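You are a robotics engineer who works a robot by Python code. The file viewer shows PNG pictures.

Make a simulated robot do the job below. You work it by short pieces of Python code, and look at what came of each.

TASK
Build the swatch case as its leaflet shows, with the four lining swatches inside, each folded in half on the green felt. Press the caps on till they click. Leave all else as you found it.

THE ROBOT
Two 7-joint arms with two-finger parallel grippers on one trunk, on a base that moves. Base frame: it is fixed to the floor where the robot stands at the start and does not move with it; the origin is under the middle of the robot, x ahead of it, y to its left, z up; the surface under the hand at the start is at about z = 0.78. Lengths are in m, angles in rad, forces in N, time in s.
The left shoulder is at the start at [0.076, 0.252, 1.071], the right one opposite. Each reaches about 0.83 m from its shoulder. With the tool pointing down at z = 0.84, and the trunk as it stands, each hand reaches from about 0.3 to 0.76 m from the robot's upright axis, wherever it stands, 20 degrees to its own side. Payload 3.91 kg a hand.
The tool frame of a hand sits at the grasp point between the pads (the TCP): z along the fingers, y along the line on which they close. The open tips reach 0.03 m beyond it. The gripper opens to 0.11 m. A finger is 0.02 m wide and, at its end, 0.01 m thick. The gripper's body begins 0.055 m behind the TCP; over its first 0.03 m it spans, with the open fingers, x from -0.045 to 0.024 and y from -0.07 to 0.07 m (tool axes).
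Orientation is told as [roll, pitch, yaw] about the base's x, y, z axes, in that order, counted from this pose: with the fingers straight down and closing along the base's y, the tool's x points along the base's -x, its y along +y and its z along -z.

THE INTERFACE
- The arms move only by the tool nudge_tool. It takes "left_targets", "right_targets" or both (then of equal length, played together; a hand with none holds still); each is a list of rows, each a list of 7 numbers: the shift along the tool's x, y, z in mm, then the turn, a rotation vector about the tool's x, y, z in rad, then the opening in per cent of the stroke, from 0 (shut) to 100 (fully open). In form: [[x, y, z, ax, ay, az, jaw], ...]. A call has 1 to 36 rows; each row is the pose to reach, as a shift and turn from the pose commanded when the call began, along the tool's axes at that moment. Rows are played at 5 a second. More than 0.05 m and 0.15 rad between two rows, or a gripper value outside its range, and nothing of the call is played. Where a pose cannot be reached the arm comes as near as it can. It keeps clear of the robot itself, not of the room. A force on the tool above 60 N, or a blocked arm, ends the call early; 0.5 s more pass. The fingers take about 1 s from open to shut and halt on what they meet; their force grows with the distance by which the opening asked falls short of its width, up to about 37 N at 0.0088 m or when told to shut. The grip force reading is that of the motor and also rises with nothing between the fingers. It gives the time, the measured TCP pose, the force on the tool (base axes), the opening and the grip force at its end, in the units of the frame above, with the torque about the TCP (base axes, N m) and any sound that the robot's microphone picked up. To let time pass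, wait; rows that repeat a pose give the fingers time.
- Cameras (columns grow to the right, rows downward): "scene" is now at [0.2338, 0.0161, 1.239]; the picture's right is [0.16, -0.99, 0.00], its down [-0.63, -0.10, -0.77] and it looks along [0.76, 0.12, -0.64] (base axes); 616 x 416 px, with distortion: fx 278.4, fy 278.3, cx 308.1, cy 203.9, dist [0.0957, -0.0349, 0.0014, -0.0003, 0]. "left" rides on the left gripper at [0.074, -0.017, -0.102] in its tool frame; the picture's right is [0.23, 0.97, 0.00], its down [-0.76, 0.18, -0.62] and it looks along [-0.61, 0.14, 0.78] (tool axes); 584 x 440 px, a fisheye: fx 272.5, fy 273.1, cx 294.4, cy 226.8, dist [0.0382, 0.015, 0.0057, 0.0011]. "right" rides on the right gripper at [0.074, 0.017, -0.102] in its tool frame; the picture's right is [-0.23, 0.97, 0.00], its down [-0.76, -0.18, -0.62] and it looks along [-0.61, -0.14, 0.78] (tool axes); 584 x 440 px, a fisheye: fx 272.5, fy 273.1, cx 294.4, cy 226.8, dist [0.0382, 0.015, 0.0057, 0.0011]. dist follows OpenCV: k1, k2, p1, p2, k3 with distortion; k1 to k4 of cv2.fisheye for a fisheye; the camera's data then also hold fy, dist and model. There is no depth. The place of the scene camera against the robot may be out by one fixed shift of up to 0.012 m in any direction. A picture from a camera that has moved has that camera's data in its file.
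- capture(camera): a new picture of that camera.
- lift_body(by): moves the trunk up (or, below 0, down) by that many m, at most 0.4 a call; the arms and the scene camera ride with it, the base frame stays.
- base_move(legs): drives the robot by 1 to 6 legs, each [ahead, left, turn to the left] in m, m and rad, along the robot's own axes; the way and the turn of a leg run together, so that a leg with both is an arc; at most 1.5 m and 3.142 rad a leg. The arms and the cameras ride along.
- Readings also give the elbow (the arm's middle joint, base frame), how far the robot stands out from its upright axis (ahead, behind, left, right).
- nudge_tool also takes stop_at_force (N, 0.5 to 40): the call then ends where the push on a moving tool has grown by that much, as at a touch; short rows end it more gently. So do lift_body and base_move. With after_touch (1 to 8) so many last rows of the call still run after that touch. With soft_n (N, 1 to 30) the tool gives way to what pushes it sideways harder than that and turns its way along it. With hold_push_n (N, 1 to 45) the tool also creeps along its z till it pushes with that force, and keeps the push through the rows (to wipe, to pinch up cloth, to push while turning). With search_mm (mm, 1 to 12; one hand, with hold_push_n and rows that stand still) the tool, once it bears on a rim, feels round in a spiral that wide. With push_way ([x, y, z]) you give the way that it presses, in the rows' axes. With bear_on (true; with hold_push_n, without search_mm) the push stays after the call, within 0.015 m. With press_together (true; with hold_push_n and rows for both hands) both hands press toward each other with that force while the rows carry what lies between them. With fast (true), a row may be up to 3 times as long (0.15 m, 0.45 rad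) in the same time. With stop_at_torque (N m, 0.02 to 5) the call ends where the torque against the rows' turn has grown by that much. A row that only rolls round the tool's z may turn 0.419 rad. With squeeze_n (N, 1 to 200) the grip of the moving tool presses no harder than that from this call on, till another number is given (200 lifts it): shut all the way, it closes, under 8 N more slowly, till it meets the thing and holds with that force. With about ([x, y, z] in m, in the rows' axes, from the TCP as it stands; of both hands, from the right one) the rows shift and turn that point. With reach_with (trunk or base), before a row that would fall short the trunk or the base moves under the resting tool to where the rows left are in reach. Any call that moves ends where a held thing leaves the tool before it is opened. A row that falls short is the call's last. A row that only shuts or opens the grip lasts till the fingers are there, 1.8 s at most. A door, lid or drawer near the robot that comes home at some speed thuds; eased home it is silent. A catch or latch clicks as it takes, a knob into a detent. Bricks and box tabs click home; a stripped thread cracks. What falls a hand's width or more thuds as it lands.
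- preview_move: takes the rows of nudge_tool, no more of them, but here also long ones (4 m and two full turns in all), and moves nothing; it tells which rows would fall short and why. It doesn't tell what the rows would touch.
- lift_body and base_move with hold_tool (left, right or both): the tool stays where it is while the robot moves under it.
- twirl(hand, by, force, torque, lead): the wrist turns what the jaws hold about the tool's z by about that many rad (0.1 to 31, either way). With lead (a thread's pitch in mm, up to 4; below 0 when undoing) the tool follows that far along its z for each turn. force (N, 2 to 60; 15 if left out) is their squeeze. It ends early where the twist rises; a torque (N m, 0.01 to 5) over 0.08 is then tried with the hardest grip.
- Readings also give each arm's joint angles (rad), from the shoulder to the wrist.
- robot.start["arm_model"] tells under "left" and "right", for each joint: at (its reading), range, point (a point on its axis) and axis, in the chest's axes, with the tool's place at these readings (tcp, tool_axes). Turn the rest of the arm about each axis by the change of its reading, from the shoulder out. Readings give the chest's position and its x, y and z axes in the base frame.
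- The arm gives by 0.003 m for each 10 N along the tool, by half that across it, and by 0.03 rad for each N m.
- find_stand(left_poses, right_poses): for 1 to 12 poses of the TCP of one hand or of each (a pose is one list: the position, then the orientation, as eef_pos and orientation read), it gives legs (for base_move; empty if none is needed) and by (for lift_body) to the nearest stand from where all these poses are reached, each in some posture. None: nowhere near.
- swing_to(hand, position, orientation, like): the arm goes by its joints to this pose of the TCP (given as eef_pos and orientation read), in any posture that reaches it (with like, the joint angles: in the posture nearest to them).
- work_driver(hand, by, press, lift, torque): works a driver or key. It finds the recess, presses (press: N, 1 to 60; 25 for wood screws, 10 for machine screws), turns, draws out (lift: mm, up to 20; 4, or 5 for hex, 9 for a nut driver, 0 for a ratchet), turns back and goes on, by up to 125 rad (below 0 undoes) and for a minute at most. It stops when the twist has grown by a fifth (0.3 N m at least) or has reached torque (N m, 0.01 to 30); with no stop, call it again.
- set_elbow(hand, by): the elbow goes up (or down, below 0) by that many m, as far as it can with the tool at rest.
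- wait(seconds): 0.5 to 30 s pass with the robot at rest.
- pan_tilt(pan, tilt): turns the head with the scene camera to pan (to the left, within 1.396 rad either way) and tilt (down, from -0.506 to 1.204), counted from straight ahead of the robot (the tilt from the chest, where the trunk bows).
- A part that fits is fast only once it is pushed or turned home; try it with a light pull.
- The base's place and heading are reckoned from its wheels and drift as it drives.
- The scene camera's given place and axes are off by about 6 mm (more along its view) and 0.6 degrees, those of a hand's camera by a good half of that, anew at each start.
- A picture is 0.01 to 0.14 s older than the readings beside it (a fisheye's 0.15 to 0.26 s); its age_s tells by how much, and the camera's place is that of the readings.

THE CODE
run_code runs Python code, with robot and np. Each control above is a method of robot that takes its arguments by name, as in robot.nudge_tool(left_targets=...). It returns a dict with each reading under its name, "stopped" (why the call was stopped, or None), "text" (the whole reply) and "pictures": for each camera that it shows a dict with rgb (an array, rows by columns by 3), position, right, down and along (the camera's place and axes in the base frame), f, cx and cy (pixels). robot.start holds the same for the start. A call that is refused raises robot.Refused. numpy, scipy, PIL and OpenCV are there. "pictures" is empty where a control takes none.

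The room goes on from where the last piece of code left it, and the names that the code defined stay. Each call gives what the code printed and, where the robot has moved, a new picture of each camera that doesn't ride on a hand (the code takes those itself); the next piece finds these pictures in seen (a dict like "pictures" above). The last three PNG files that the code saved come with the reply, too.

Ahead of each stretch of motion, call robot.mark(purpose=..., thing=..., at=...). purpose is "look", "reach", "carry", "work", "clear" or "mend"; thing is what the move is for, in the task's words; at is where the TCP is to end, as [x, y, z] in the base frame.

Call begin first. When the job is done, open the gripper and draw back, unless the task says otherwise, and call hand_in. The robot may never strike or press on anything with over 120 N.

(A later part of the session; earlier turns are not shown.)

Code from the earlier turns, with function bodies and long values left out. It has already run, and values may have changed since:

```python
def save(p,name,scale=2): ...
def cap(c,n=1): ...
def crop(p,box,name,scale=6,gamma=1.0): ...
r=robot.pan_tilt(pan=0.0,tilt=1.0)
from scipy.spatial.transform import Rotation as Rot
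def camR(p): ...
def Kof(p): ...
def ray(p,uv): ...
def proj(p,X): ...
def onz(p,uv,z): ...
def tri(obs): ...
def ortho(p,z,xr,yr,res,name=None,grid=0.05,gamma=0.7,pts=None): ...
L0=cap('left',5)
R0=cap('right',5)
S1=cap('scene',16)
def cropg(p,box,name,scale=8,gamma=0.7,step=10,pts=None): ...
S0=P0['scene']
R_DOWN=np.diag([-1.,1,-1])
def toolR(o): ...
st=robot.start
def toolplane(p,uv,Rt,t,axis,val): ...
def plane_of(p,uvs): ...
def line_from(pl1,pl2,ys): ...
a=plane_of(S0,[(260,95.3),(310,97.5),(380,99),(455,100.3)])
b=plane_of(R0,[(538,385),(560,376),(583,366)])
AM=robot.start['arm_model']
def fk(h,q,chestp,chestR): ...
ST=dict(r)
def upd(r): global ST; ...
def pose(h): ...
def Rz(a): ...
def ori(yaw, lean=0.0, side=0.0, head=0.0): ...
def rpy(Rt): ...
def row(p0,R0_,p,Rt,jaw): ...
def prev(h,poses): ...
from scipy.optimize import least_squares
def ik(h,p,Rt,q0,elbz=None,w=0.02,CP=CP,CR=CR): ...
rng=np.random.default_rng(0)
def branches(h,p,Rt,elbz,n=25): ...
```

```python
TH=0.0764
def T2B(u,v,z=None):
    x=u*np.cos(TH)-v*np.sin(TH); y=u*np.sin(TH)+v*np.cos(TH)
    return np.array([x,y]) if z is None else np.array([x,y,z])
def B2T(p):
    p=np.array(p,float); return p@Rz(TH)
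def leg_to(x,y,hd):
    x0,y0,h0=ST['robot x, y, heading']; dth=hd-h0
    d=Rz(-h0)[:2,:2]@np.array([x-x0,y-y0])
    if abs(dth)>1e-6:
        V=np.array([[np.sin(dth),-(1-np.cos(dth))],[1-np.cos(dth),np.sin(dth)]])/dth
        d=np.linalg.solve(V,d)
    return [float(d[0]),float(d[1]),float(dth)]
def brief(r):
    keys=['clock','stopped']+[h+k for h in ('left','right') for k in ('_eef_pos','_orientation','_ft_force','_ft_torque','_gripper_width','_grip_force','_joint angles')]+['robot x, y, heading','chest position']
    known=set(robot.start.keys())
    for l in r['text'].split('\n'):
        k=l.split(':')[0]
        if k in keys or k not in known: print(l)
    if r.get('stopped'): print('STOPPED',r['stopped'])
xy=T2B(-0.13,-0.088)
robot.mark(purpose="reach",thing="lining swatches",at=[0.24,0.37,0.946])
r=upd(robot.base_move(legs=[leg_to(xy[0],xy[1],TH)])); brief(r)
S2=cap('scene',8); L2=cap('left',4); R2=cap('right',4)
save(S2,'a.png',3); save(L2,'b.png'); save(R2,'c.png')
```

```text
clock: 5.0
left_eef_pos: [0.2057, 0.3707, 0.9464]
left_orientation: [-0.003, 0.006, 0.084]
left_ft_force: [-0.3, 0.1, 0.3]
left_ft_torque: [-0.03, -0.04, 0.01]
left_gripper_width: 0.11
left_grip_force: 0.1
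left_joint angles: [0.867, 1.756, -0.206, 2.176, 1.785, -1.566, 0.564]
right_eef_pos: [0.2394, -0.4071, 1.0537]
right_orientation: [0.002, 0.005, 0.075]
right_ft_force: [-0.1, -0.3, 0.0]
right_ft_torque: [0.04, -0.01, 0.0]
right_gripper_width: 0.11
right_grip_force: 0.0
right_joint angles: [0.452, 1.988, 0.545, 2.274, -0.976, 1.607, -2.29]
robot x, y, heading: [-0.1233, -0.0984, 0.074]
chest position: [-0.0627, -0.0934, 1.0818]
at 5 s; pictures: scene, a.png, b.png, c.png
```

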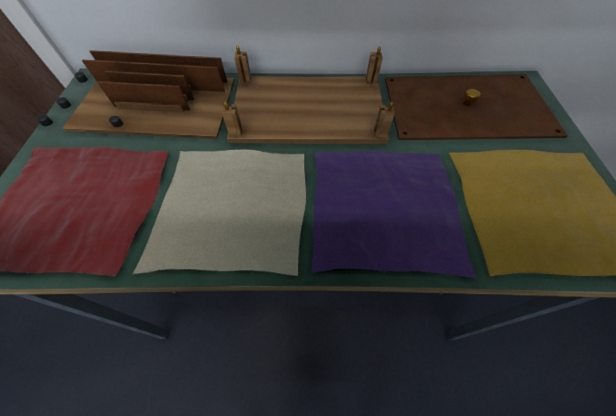

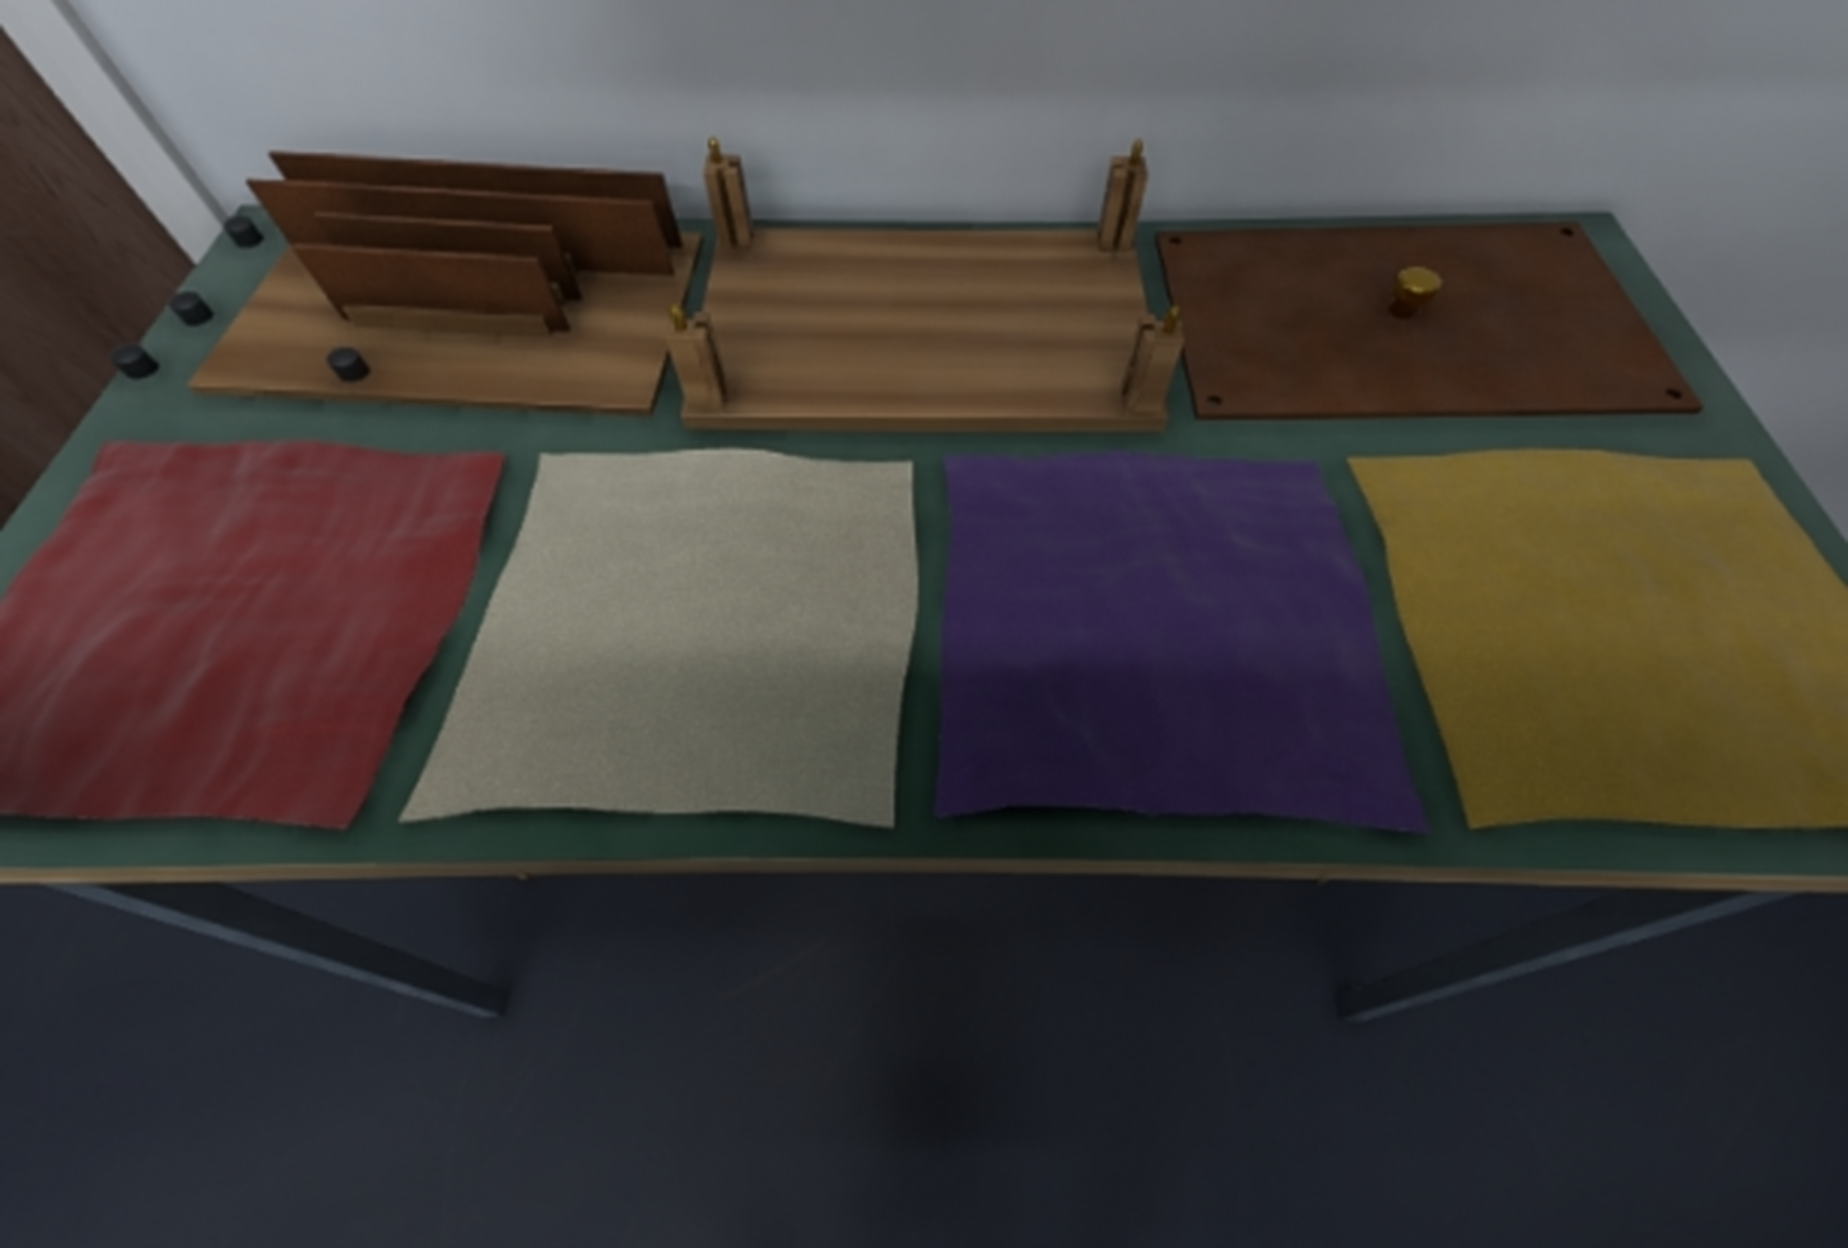

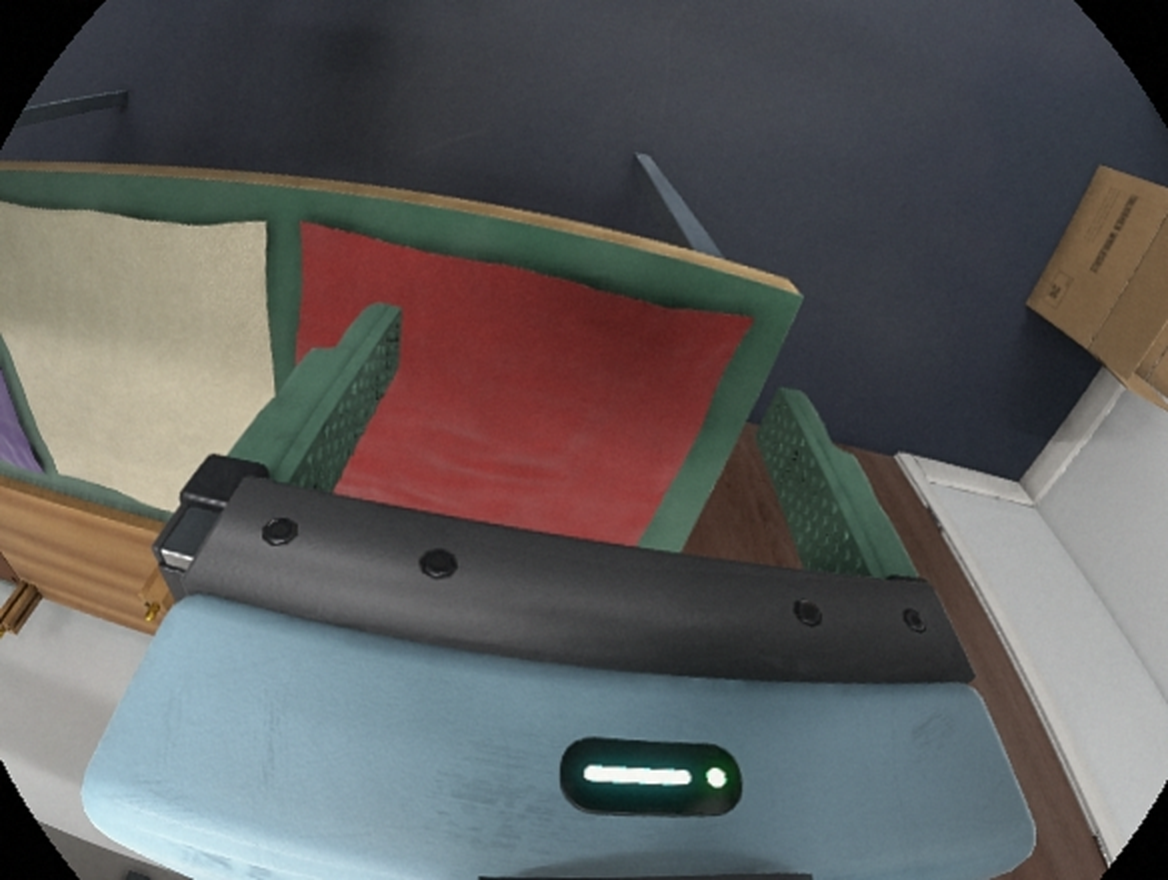

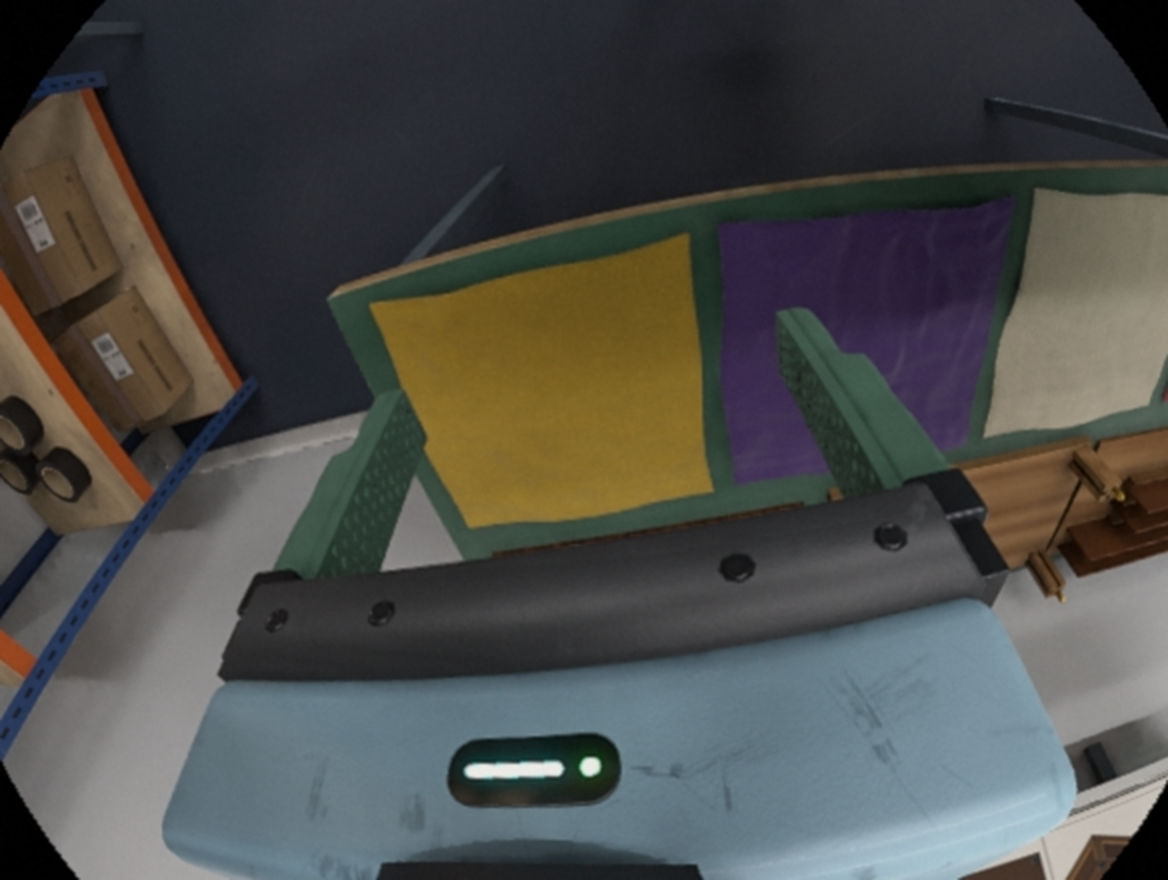

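```python
def sc(d,s): return {k:((v[0]+0.5)/s-0.5,(v[1]+0.5)/s-0.5) for k,v in d.items()}
OBS=[]  # (picture, camera, stand, {name:uv})
OBS.append((S1,'scene',0,{**sc(dict(rFR=(527,645),rFL=(43,672),rNR=(387,1188),bFL=(568,639),bFR=(995,617),bNR=(1050,1118),bNL=(444,1169),pFL=(1027,607),pFR=(1447,592),pNR=(1680,1078),pNL=(1097,1103),yFL=(1478,583),yNL=(1724,1064),hFL=(1239,330),hFR=(1653,300),hNR=(1809,488),hNL=(1317,520),kNR=(690,574),kNL=(142,584)),3),'pinNL':(241.2,159.8),'pinFL':(245.3,88),'pinFR':(402.5,80.3),'pinNR':(430,149)}))
OBS.append((S2,'scene',1,sc(dict(rFL=(104,442),rFR=(503,453),rNR=(347,828),bFL=(540,453),bFR=(913,461),bNR=(894,827),bNL=(399,822),pFL=(944,458),pFR=(1317,461),pNR=(1426,832),pNL=(936,816),yFL=(1348,458),yFR=(1752,459),yNL=(1471,828),hFL=(1175,241),hFR=(1567,232),hNR=(1674,394),hNL=(1214,400),kNR=(653,408),kNL=(190,386),pinFL=(713,144),pinFR=(1137,145),pinNL=(675,311),pinNR=(1175,312)),3)))
OBS.append((R0,'right',0,{**sc(dict(yNR=(388,357),yNL=(843,168),yFL=(973,625),pNR=(887,147),pNL=(1417,52),pFL=(1415,520),pFR=(1007,609),bNR=(1452,35),bFR=(1446,506),bFL=(1740,443),hNL=(1119,664),hNR=(663,773)),3),'kNR':(553.3,170.2),'pinNL':(567.8,197.8),'pinFL':(541,265.8)}))
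OBS.append((R2,'right',1,sc(dict(yNR=(370,303),yNL=(690,234),yFL=(713,490),yFR=(470,527),pNR=(719,226),pNL=(1013,198),pFR=(735,482),pFL=(966,445),bNR=(1035,188),bFR=(985,436),bFL=(1150,414),pinNL=(1120,496),pinFL=(1063,599)),2)))
OBS.append((L0,'left',0,{**sc(dict(rFL=(611,424),rFR=(225,375),kNL=(557,483)),2),'bFL':(103.3,186.6),'kNR':(71.3,207.7),'pinNL':(17.8,240),'pinFL':(68.3,318.5)}))
OBS.append((L2,'left',1,sc(dict(rNR=(301,221),bNL=(267,221),bFR=(59,474),pFL=(42,472),pinNL=(150,613)),2)))
def adj(p,m,extra=None,se=None):
    q=dict(p); C=camR(p); U,_,Vt=np.linalg.svd(C); C=U@Vt
    pos=p['position']+C@m[:3]; C=C@Rot.from_rotvec(m[3:6]).as_matrix()
    if extra is not None:
        pos=pos+extra[:3]; C=Rot.from_rotvec(extra[3:]).as_matrix()@C
    if se is not None:
        pos=Rz(se[2])@pos+np.array([se[0],se[1],0]); C=Rz(se[2])@C
    q['position']=pos; q['right'],q['down'],q['along']=C.T
    return q
def BA(OBS,refstand,extra_res=None,verbose=True):
    names=sorted({k for o in OBS for k in o[3] if sum(k in oo[3] for oo in OBS)>1})
    X0=np.array([tri([(o[0],o[3][k]) for o in OBS if k in o[3]])[0] for k in names])
    stands=sorted({o[2] for o in OBS}); cams=['scene','left','right']
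    n=len(names)
    def unpack(x):
        M={c:x[6*i:6*i+6] for i,c in enumerate(cams)}; i=18
        SE={s:x[i+3*j:i+3*j+3] for j,s in enumerate(stands)}; i+=3*len(stands)
        E=x[i:i+6*len(OBS)].reshape(-1,6); i+=6*len(OBS)
        return M,SE,E,dict(zip(names,x[i:].reshape(-1,3)))
    def f(x):
        M,SE,E,X=unpack(x); res=[]
        for o,e in zip(OBS,E):
            q=adj(o[0],M[o[1]],e,SE[o[2]]); ks=[k for k in o[3] if k in X]
            res+=list(((proj(q,[X[k] for k in ks])-np.array([o[3][k] for k in ks]))/0.5).ravel())
            res+=list(e/(np.array([.0005]*3+[.001]*3) if o[1]=='scene' else np.array([.002]*3+[.004]*3)))
        res+=list(M['scene']/np.array([.007,.007,.009,.008,.008,.008]))
        for c in cams[1:]: res+=list(M[c]/np.array([.002,.002,.003,.005,.005,.005]))
        for s in stands: res+=list(SE[s]/(np.array([1e-5]*3) if s==refstand else np.array([.005,.005,.008])))
        if extra_res: res+=list(extra_res(M,SE,E,X))
        return np.array(res)
    x0=np.r_[np.zeros(18+3*len(stands)+6*len(OBS)),X0.ravel()]
    s=least_squares(f,x0,x_scale=0.003,loss='soft_l1',f_scale=2)
    M,SE,E,X=unpack(s.x)
    if verbose:
        for c in cams: print(c,M[c])
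        print(SE)
        for o,e in zip(OBS,E):
            q=adj(o[0],M[o[1]],e,SE[o[2]]); ks=[k for k in o[3] if k in X]
            d=proj(q,[X[k] for k in ks])-np.array([o[3][k] for k in ks])
            print(o[1],o[2],'rms',np.sqrt((d**2).mean()).round(2),'max',ks[np.abs(d).max(1).argmax()],np.abs(d).max().round(1),e)
    return M,SE,E,X
def level(M,SE,E,X):
    return [(X[a][2]-X['hNL'][2])/0.0005 for a in ('hNR','hFL','hFR')]+[(X[a][2]-X['pinNL'][2])/0.0005 for a in ('pinNR','pinFL','pinFR')]
M,SE,E,X=BA(OBS,1,level)
for k,v in X.items(): print(k,v,B2T(v))
```

```text
scene [-0.0011 -0.0126  0.0219 -0.0065 -0.0013 -0.0039]
left [ 0.0001 -0.0006 -0.0006  0.0004  0.004   0.0058]
right [-0.0001 -0.0002 -0.0011 -0.0067 -0.0045 -0.0026]
{0: array([ 0.0024,  0.0016, -0.0025]), 1: array([-0., -0.,  0.])}
scene 0 rms 0.32 max pNL 0.8 [ 0.      0.0001  0.      0.0004  0.     -0.    ]
scene 1 rms 0.26 max pNR 0.8 [ 0.     -0.0001 -0.     -0.0004  0.      0.0001]
right 0 rms 0.23 max kNR 0.8 [-0.0002 -0.0009 -0.001   0.0003 -0.0019  0.0009]
right 1 rms 0.93 max bFL 4.4 [-0.0003  0.0009  0.0013 -0.0046 -0.0013 -0.0012]
left 0 rms 0.23 max kNL 0.4 [-0.0001 -0.0008 -0.0009  0.0015  0.0017 -0.0007]
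left 1 rms 0.39 max pinNL 0.7 [-0.0006  0.0007  0.0007  0.0023 -0.0004 -0.0003]
bFL [0.4947 0.2122 0.7701] [0.5094 0.1738 0.7701]
bFR [ 0.5081 -0.0395  0.7721] [ 0.5036 -0.0782  0.7721]
bNL [0.2404 0.1993 0.7714] [0.255  0.1804 0.7714]
bNR [ 0.2546 -0.0518  0.7702] [ 0.2499 -0.0711  0.7702]
hFL [ 0.7657 -0.2351  0.77  ] [ 0.7455 -0.2929  0.77  ]
hFR [ 0.7901 -0.5428  0.77  ] [ 0.7464 -0.6016  0.77  ]
hNL [ 0.583  -0.2496  0.77  ] [ 0.5623 -0.2933  0.77  ]
hNR [ 0.6071 -0.5575  0.7699] [ 0.5627 -0.6022  0.7699]
kNL [0.5311 0.4611 0.7718] [0.5648 0.4192 0.7718]
kNR [0.539  0.1467 0.7736] [0.5486 0.1051 0.7736]
pFL [ 0.5137 -0.061   0.773 ] [ 0.5075 -0.1001  0.773 ]
pFR [ 0.5278 -0.3116  0.7699] [ 0.5025 -0.351   0.7699]
pNL [ 0.2616 -0.0729  0.7713] [ 0.2552 -0.0927  0.7713]
pNR [ 0.276  -0.3223  0.7715] [ 0.2506 -0.3424  0.7715]
pinFL [0.7236 0.123  0.8559] [0.7309 0.0674 0.8559]
pinFR [ 0.7464 -0.1839  0.8559] [ 0.7301 -0.2404  0.8559]
pinNL [0.5415 0.1091 0.8559] [0.5482 0.0674 0.8559]
pinNR [ 0.565  -0.1982  0.8558] [ 0.5482 -0.2407  0.8558]
rFL [0.4737 0.4835 0.7741] [0.5092 0.4459 0.7741]
rFR [0.4879 0.2315 0.7757] [0.5041 0.1936 0.7757]
rNR [0.2354 0.2208 0.7729] [0.2516 0.2022 0.7729]
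yFL [ 0.5354 -0.333   0.7681] [ 0.5084 -0.3729  0.7681]
yFR [ 0.5512 -0.5865  0.7677] [ 0.5049 -0.6269  0.7677]
yNL [ 0.2808 -0.3436  0.7711] [ 0.2537 -0.3641  0.7711]
yNR [ 0.2952 -0.5987  0.7636] [ 0.2486 -0.6195  0.7636]
at 5 s; pictures: none, as the robot has not moved
```

```python
def C(p,c): return adj(p,M[c])
def chest(): return np.array(ST['chest position']),ST['chest axes']
def ikn(h,p,Rt,q0,elbz=None,w=0.002):
    cp,cr=chest(); return ik(h,np.array(p),Rt,np.array(q0,float),elbz,w,cp,cr)
YAW={'left':-np.pi/2,'right':np.pi/2}
def O(h,lean=0.,dyaw=0.,side=0.): return ori(YAW[h]+dyaw,lean,side,TH)
qn={'left':[1.84,0.56,-1.18,1.3,1.28,-1.73,-0.9],'right':[1.85,-0.1,-1,0.75,0.92,-1.76,-0.77]}
for h,v in (('left',0.151),('right',-0.049),('left',-0.122),('right',-0.322)):
    print(h,v)
    for u,z,l in ((0.49,0.86,0),(0.49,0.80,0),(0.38,0.88,0.15),(0.27,0.81,0.3),(0.365,0.80,0),(0.365,0.97,0)):
        q,e,el=ikn(h,T2B(u,v,z),O(h,l),qn[h],1.04); print('  ',u,z,q.round(2),round(e,4),B2T(el).round(3))
cp,cr=chest()
QT={}
for h,v in (('left',0.151),('right',-0.049)):
    q1,e,el=ikn(h,T2B(0.47,v,0.88),O(h),qn[h],1.04); q0=np.array(ST[h+'_joint angles']); QT[h]=q1
    print(h,q0,q1)
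    for s in np.linspace(0,1,11):
        t,Rr,pts=fk(h,q0+s*(q1-q0),cp,cr); print('   ',B2T(t).round(3),B2T(Rr[:,2]).round(2),B2T(pts[5]).round(2),B2T(pts[3]).round(2))
```

```text
left 0.151
   0.49 0.86 [ 2.    0.6  -1.43  1.32  1.46 -1.61 -0.87] 0.0 [0.237 0.327 1.04 ]
   0.49 0.8 [ 2.03  0.59 -1.66  1.28  1.53 -1.41 -0.87] 0.0 [0.239 0.324 1.04 ]
   0.38 0.88 [ 1.96  0.89 -1.38  1.97  1.37 -1.59 -0.51] 0.0 [0.177 0.404 1.04 ]
   0.27 0.81 [ 1.98  1.08 -1.73  2.44  1.   -1.39 -0.14] 0.0 [0.127 0.443 1.04 ]
   0.365 0.8 [ 2.    0.86 -1.66  1.88  1.44 -1.42 -0.54] 0.0 [0.185 0.397 1.04 ]
   0.365 0.97 [ 1.94  0.79 -1.06  1.88  1.56 -1.97 -0.52] 0.0 [0.199 0.382 1.04 ]
right -0.049
   0.49 0.86 [ 2.01 -0.13 -1.39  0.76  1.35 -1.63 -0.69] 0.0 [ 0.272 -0.267  1.04 ]
   0.49 0.8 [ 2.04 -0.16 -1.75  0.71  1.65 -1.4  -0.71] 0.0 [ 0.27 -0.26  1.04]
   0.38 0.88 [ 2.02  0.11 -1.46  1.56  1.32 -1.65 -0.15] 0.0 [ 0.28  -0.348  1.04 ]
   0.27 0.81 [ 2.05  0.11 -1.75  1.98  1.14 -1.53  0.34] 0.0 [ 0.28  -0.347  1.04 ]
   0.365 0.8 [ 2.04  0.09 -1.71  1.47  1.51 -1.41 -0.18] 0.0 [ 0.28  -0.341  1.04 ]
   0.365 0.97 [ 1.99  0.02 -1.13  1.46  1.38 -1.99 -0.2 ] 0.0 [ 0.28  -0.321  1.041]
left -0.122
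   0.49 0.86 [ 2.01 -0.11 -1.4   0.79  1.36 -1.62 -0.68] 0.0 [0.273 0.098 1.04 ]
   0.49 0.8 [ 2.04 -0.13 -1.75  0.74  1.64 -1.4  -0.7 ] 0.0 [0.272 0.091 1.04 ]
   0.38 0.88 [ 2.02  0.13 -1.46  1.57  1.32 -1.65 -0.15] 0.0 [0.28  0.177 1.04 ]
   0.27 0.81 [ 2.05  0.12 -1.75  1.99  1.13 -1.52  0.34] 0.0 [0.28  0.176 1.04 ]
   0.365 0.8 [ 2.04  0.11 -1.71  1.48  1.5  -1.41 -0.18] 0.0 [0.28  0.171 1.04 ]
   0.365 0.97 [ 1.99  0.04 -1.13  1.48  1.39 -1.99 -0.2 ] 0.0 [0.28  0.15  1.041]
right -0.322
   0.49 0.86 [ 2.    0.59 -1.43  1.32  1.46 -1.62 -0.86] 0.0 [ 0.239 -0.501  1.04 ]
   0.49 0.8 [ 2.03  0.58 -1.66  1.28  1.53 -1.41 -0.86] 0.0 [ 0.241 -0.497  1.04 ]
   0.38 0.88 [ 1.97  0.88 -1.39  1.97  1.37 -1.6  -0.5 ] 0.0 [ 0.181 -0.577  1.04 ]
   0.27 0.81 [ 1.98  1.06 -1.74  2.43  1.01 -1.39 -0.12] 0.0 [ 0.134 -0.616  1.04 ]
   0.365 0.8 [ 2.01  0.85 -1.67  1.88  1.44 -1.42 -0.52] 0.0 [ 0.188 -0.57   1.04 ]
   0.365 0.97 [ 1.94  0.78 -1.06  1.88  1.56 -1.97 -0.51] 0.0 [ 0.202 -0.555  1.04 ]
left [ 0.867  1.756 -0.206  2.176  1.785 -1.566  0.564] [ 1.9904  0.6481 -1.3633  1.4305  1.4477 -1.6805 -0.8063]
    [0.234 0.354 0.947] [-0.01 -0.   -1.  ] [0.23 0.35 1.14] [-0.04  0.49  1.13]
    [0.251 0.358 0.929] [ 0.01 -0.08 -1.  ] [0.25 0.37 1.12] [-0.03  0.5   1.1 ]
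    [0.272 0.354 0.909] [ 0.02 -0.15 -0.99] [0.27 0.38 1.1 ] [-0.02  0.5   1.06]
    [0.296 0.342 0.89 ] [ 0.01 -0.21 -0.98] [0.29 0.38 1.08] [0.01 0.49 1.04]
    [0.321 0.323 0.874] [ 0.   -0.25 -0.97] [0.32 0.37 1.06] [0.04 0.48 1.01]
    [0.348 0.299 0.862] [-0.01 -0.27 -0.96] [0.35 0.35 1.05] [0.07 0.47 1.  ]
    [0.374 0.27  0.855] [-0.03 -0.26 -0.96] [0.38 0.32 1.04] [0.1  0.45 0.99]
    [0.4   0.239 0.853] [-0.04 -0.23 -0.97] [0.41 0.28 1.04] [0.14 0.43 0.99]
    [0.425 0.208 0.856] [-0.05 -0.18 -0.98] [0.43 0.24 1.04] [0.17 0.4  1.  ]
    [0.448 0.178 0.865] [-0.03 -0.1  -0.99] [0.45 0.2  1.05] [0.2  0.37 1.02]
    [0.47  0.151 0.88 ] [ 0. -0. -1.] [0.47 0.15 1.07] [0.23 0.34 1.04]
right [ 0.452  1.988  0.545  2.274 -0.976  1.607 -2.29 ] [ 2.0081 -0.073  -1.341   0.9356  1.3352 -1.692  -0.5896]
    [ 0.208 -0.424  1.054] [-0.  0. -1.] [ 0.21 -0.42  1.24] [-0.01 -0.64  1.22]
    [ 0.252 -0.393  1.081] [ 0.14  0.6  -0.79] [ 0.22 -0.51  1.23] [-0.03 -0.66  1.15]
    [ 0.315 -0.402  1.136] [ 0.36  0.89 -0.29] [ 0.25 -0.57  1.19] [-0.02 -0.67  1.08]
    [ 0.389 -0.453  1.172] [0.58 0.79 0.2 ] [ 0.28 -0.6   1.13] [-0.   -0.67  1.02]
    [ 0.473 -0.506  1.154] [0.76 0.48 0.43] [ 0.33 -0.6   1.07] [ 0.04 -0.64  0.97]
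    [ 0.56  -0.511  1.086] [0.92 0.22 0.32] [ 0.38 -0.55  1.02] [ 0.09 -0.61  0.93]
    [ 0.627 -0.444  0.998] [ 0.99  0.16 -0.  ] [ 0.44 -0.47  1.  ] [ 0.15 -0.56  0.92]
    [ 0.65  -0.324  0.923] [ 0.89  0.26 -0.38] [ 0.48 -0.37  1.  ] [ 0.21 -0.49  0.93]
    [ 0.619 -0.196  0.878] [ 0.63  0.34 -0.7 ] [ 0.5  -0.26  1.01] [ 0.25 -0.43  0.95]
    [ 0.55  -0.1    0.864] [ 0.29  0.26 -0.92] [ 0.5  -0.15  1.04] [ 0.27 -0.36  0.99]
    [ 0.47  -0.049  0.88 ] [ 0. -0. -1.] [ 0.47 -0.05  1.07] [ 0.28 -0.29  1.04]
at 5 s; pictures: none, as the robot has not moved
```

```python
YAW={'left':-np.pi/2,'right':-np.pi/2}
qn['right']=[2.0,-0.07,-1.34,0.94,-1.8,1.69,-0.59]
for h,v in (('right',-0.049),):
    q1,e,el=ikn(h,T2B(0.47,v,0.88),O(h),qn[h],1.04); q0=np.array(ST[h+'_joint angles']); QT[h]=q1
    print(h,q0,q1)
    for s in np.linspace(0,1,11):
        t,Rr,pts=fk(h,q0+s*(q1-q0),cp,cr); print('   ',B2T(t).round(3),B2T(Rr[:,2]).round(2),B2T(pts[5]).round(2),B2T(pts[3]).round(2))
def P_(p,Rt): return [float(x) for x in (*p,*rpy(Rt))]
for vl,vr in ((0.151,-0.049),(-0.122,-0.322)):
    print(robot.find_stand(left_poses=[P_(T2B(u,vl,z),O('left',l)) for u,z,l in ((0.49,0.8,0),(0.27,0.81,0.3))],right_poses=[P_(T2B(u,vr,z),O('right',l)) for u,z,l in ((0.49,0.8,0),(0.27,0.81,0.3))])['text'])
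```

```text
right [ 0.452  1.988  0.545  2.274 -0.976  1.607 -2.29 ] [ 2.0081 -0.0725 -1.3418  0.9368 -1.8057  1.6913 -0.5888]
    [ 0.208 -0.424  1.054] [-0.  0. -1.] [ 0.21 -0.42  1.24] [-0.01 -0.64  1.22]
    [ 0.239 -0.471  1.045] [ 0.07  0.19 -0.98] [ 0.22 -0.51  1.23] [-0.03 -0.66  1.15]
    [ 0.27  -0.504  1.014] [ 0.13  0.35 -0.93] [ 0.25 -0.57  1.19] [-0.03 -0.67  1.08]
    [ 0.306 -0.511  0.969] [ 0.14  0.49 -0.86] [ 0.28 -0.6   1.13] [-0.   -0.67  1.02]
    [ 0.347 -0.486  0.921] [ 0.1   0.59 -0.8 ] [ 0.33 -0.6   1.07] [ 0.04 -0.64  0.97]
    [ 0.389 -0.43   0.88 ] [ 0.03  0.65 -0.76] [ 0.38 -0.55  1.02] [ 0.09 -0.61  0.93]
    [ 0.425 -0.352  0.854] [-0.07  0.64 -0.76] [ 0.44 -0.47  1.  ] [ 0.15 -0.56  0.92]
    [ 0.45  -0.263  0.843] [-0.16  0.57 -0.8 ] [ 0.48 -0.37  1.  ] [ 0.21 -0.5   0.93]
    [ 0.462 -0.178  0.844] [-0.2   0.43 -0.88] [ 0.5  -0.26  1.01] [ 0.25 -0.43  0.95]
    [ 0.466 -0.106  0.856] [-0.15  0.23 -0.96] [ 0.5  -0.15  1.04] [ 0.27 -0.36  0.99]
    [ 0.47  -0.049  0.88 ] [ 0. -0. -1.] [ 0.47 -0.05  1.07] [ 0.28 -0.29  1.04]
legs: [[0.15, 0.15, 0.0]]
by: 0.1
legs: [[0.15, -0.15, 0.0]]
by: 0.1
at 5 s; pictures: scene
```

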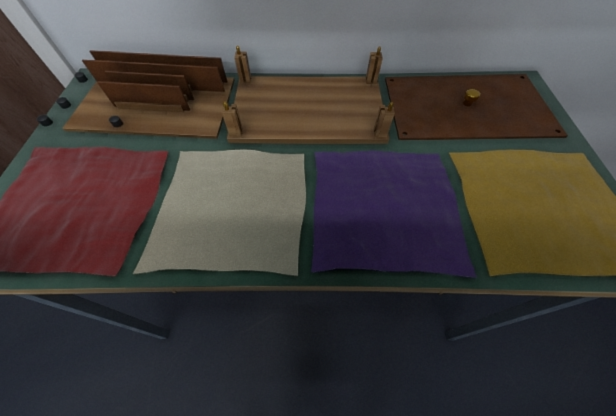

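```python
for h,v in (('left',0.151),('right',-0.049),('right',-0.08),('right',-0.12),('right',-0.19),('left',-0.122),('left',-0.05),('left',0.01)):
    for u,z,l in ((0.49,0.8,0),(0.49,0.86,0),(0.38,0.88,0.15),(0.27,0.81,0.3),(0.27,0.81,0.15)):
        print(h,v,u,z,l,robot.find_stand(**{h+'_poses':[P_(T2B(u,v,z),O(h,l))]})['text'].replace('\n',' '))
```

```text
left 0.151 0.49 0.8 0 legs: [[0.075, 0.0, 0.0]] by: 0.0
left 0.151 0.49 0.86 0 legs: [[0.075, 0.0, 0.0]] by: 0.0
left 0.151 0.38 0.88 0.15 legs: [] by: 0.0
left 0.151 0.27 0.81 0.3 legs: [] by: 0.0
left 0.151 0.27 0.81 0.15 legs: [] by: 0.0
right -0.049 0.49 0.8 0 legs: [[0.15, 0.0, 0.0]] by: 0.0
right -0.049 0.49 0.86 0 legs: [[0.075, 0.075, 0.0]] by: 0.0
right -0.049 0.38 0.88 0.15 legs: [] by: 0.0
right -0.049 0.27 0.81 0.3 legs: [] by: 0.0
right -0.049 0.27 0.81 0.15 legs: [] by: 0.0
right -0.08 0.49 0.8 0 legs: [[0.075, 0.075, 0.0]] by: 0.0
right -0.08 0.49 0.86 0 legs: [[0.075, 0.075, 0.0]] by: 0.0
right -0.08 0.38 0.88 0.15 legs: [] by: 0.0
right -0.08 0.27 0.81 0.3 legs: [] by: 0.0
right -0.08 0.27 0.81 0.15 legs: [] by: 0.0
right -0.12 0.49 0.8 0 legs: [[0.075, 0.075, 0.0]] by: 0.0
right -0.12 0.49 0.86 0 legs: [[0.075, 0.0, 0.0]] by: 0.0
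right -0.12 0.38 0.88 0.15 legs: [] by: 0.0
right -0.12 0.27 0.81 0.3 legs: [] by: 0.0
right -0.12 0.27 0.81 0.15 legs: [] by: 0.0
right -0.19 0.49 0.8 0 legs: [[0.075, 0.0, 0.0]] by: 0.0
right -0.19 0.49 0.86 0 legs: [[0.075, 0.0, 0.0]] by: 0.0
right -0.19 0.38 0.88 0.15 legs: [] by: 0.0
right -0.19 0.27 0.81 0.3 legs: [] by: 0.0
right -0.19 0.27 0.81 0.15 legs: [] by: 0.0
left -0.122 0.49 0.8 0 legs: [[0.15, 0.0, 0.0]] by: 0.0
left -0.122 0.49 0.86 0 legs: [[0.075, -0.075, 0.0]] by: 0.0
left -0.122 0.38 0.88 0.15 legs: [] by: 0.0
left -0.122 0.27 0.81 0.3 legs: [] by: 0.0
left -0.122 0.27 0.81 0.15 legs: [] by: 0.0
left -0.05 0.49 0.8 0 legs: [[0.075, -0.075, 0.0]] by: 0.0
left -0.05 0.49 0.86 0 legs: [[0.075, 0.0, 0.0]] by: 0.0
left -0.05 0.38 0.88 0.15 legs: [] by: 0.0
left -0.05 0.27 0.81 0.3 legs: [] by: 0.0
left -0.05 0.27 0.81 0.15 legs: [] by: 0.0
left 0.01 0.49 0.8 0 legs: [[0.075, 0.0, 0.0]] by: 0.0
left 0.01 0.49 0.86 0 legs: [[0.075, 0.0, 0.0]] by: 0.0
left 0.01 0.38 0.88 0.15 legs: [] by: 0.0
left 0.01 0.27 0.81 0.3 legs: [] by: 0.0
left 0.01 0.27 0.81 0.15 legs: [] by: 0.0
at 5 s; pictures: scene
```

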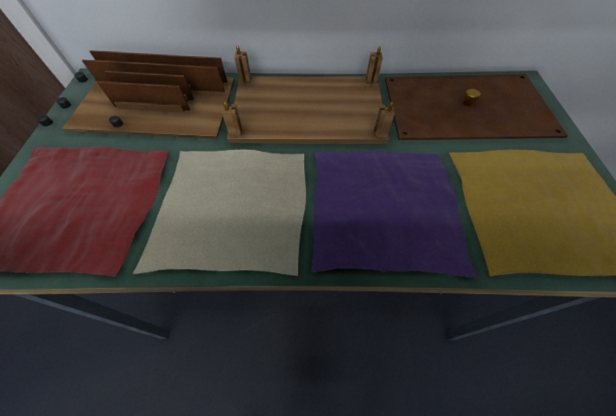

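```python
for v in (0.151,-0.122):
    print(v,prev('left',[(T2B(0.47,v,0.88),O('left')),(T2B(0.49,v,0.80),O('left')),(T2B(0.52,v,0.80),O('left')),(T2B(0.38,v,0.88),O('left',0.15)),(T2B(0.27,v,0.81),O('left',0.3))])['text'])
```

```text
0.151 every row is in reach
-0.122 left hand would fall short: row 3 (row 3: the arm would meet the robot's body; short by 0.006 m and 0.0 rad; another posture of the arm reaches the last pose; with reach_with the robot looks for a place from which the rows are in reach)
at 5 s; pictures: scene
```

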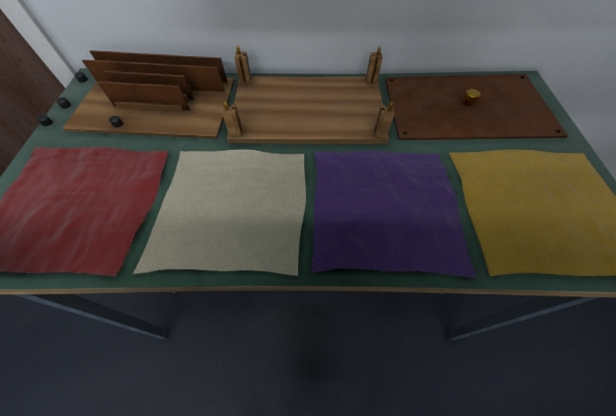

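```python
def swing(h,p,Rt,like):
    return upd(robot.swing_to(hand=h,position=[float(x) for x in p],orientation=[float(x) for x in rpy(Rt)],like=[float(x) for x in like]))
robot.mark(purpose="reach",thing="beige lining swatch",at=[float(x) for x in T2B(0.47,0.151,0.88)])
r=swing('left',T2B(0.47,0.151,0.88),O('left'),QT['left']); brief(r)
robot.mark(purpose="reach",thing="beige lining swatch",at=[float(x) for x in T2B(0.47,-0.049,0.88)])
r=swing('right',T2B(0.47,-0.049,0.88),O('right'),QT['right']); brief(r)
S3=cap('scene',8); L3=cap('left',5); R3=cap('right',5); ST3=dict(ST)
save(S3,'a.png',3); save(L3,'b.png'); save(R3,'c.png')
```

```text
clock: 7.9
left_eef_pos: [0.4571, 0.1859, 0.8798]
left_orientation: [0.002, 0.003, -1.496]
left_ft_force: [-0.2, 0.3, -0.1]
left_ft_torque: [-0.05, -0.04, 0.0]
left_gripper_width: 0.11
left_grip_force: 0.0
left_joint angles: [1.983, 0.644, -1.347, 1.433, 1.435, -1.693, -0.805]
right_eef_pos: [0.2394, -0.4071, 1.0535]
right_orientation: [0.002, 0.008, 0.075]
right_ft_force: [-0.1, 0.0, -0.2]
right_ft_torque: [0.01, -0.01, 0.0]
right_gripper_width: 0.11
right_grip_force: 0.0
right_joint angles: [0.456, 1.988, 0.545, 2.272, -0.972, 1.609, -2.29]
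robot x, y, heading: [-0.1236, -0.0986, 0.074]
chest position: [-0.0626, -0.0934, 1.081]
clock: 12.9
left_eef_pos: [0.4569, 0.1862, 0.8801]
left_orientation: [0.002, 0.001, -1.494]
left_ft_force: [-0.2, -0.1, -0.1]
left_ft_torque: [0.01, -0.04, -0.01]
left_gripper_width: 0.11
left_grip_force: 0.1
left_joint angles: [1.977, 0.646, -1.34, 1.435, 1.431, -1.695, -0.803]
right_eef_pos: [0.4725, -0.0129, 0.88]
right_orientation: [-0.004, -0.002, -1.496]
right_ft_force: [0.1, 0.0, -0.2]
right_ft_torque: [0.0, 0.01, 0.0]
right_gripper_width: 0.11
right_grip_force: 0.1
right_joint angles: [2.011, -0.075, -1.342, 0.932, -1.803, 1.693, -0.59]
robot x, y, heading: [-0.1236, -0.0986, 0.074]
chest position: [-0.0627, -0.093, 1.0817]
at 13 s; pictures: scene, a.png, b.png, c.png
```

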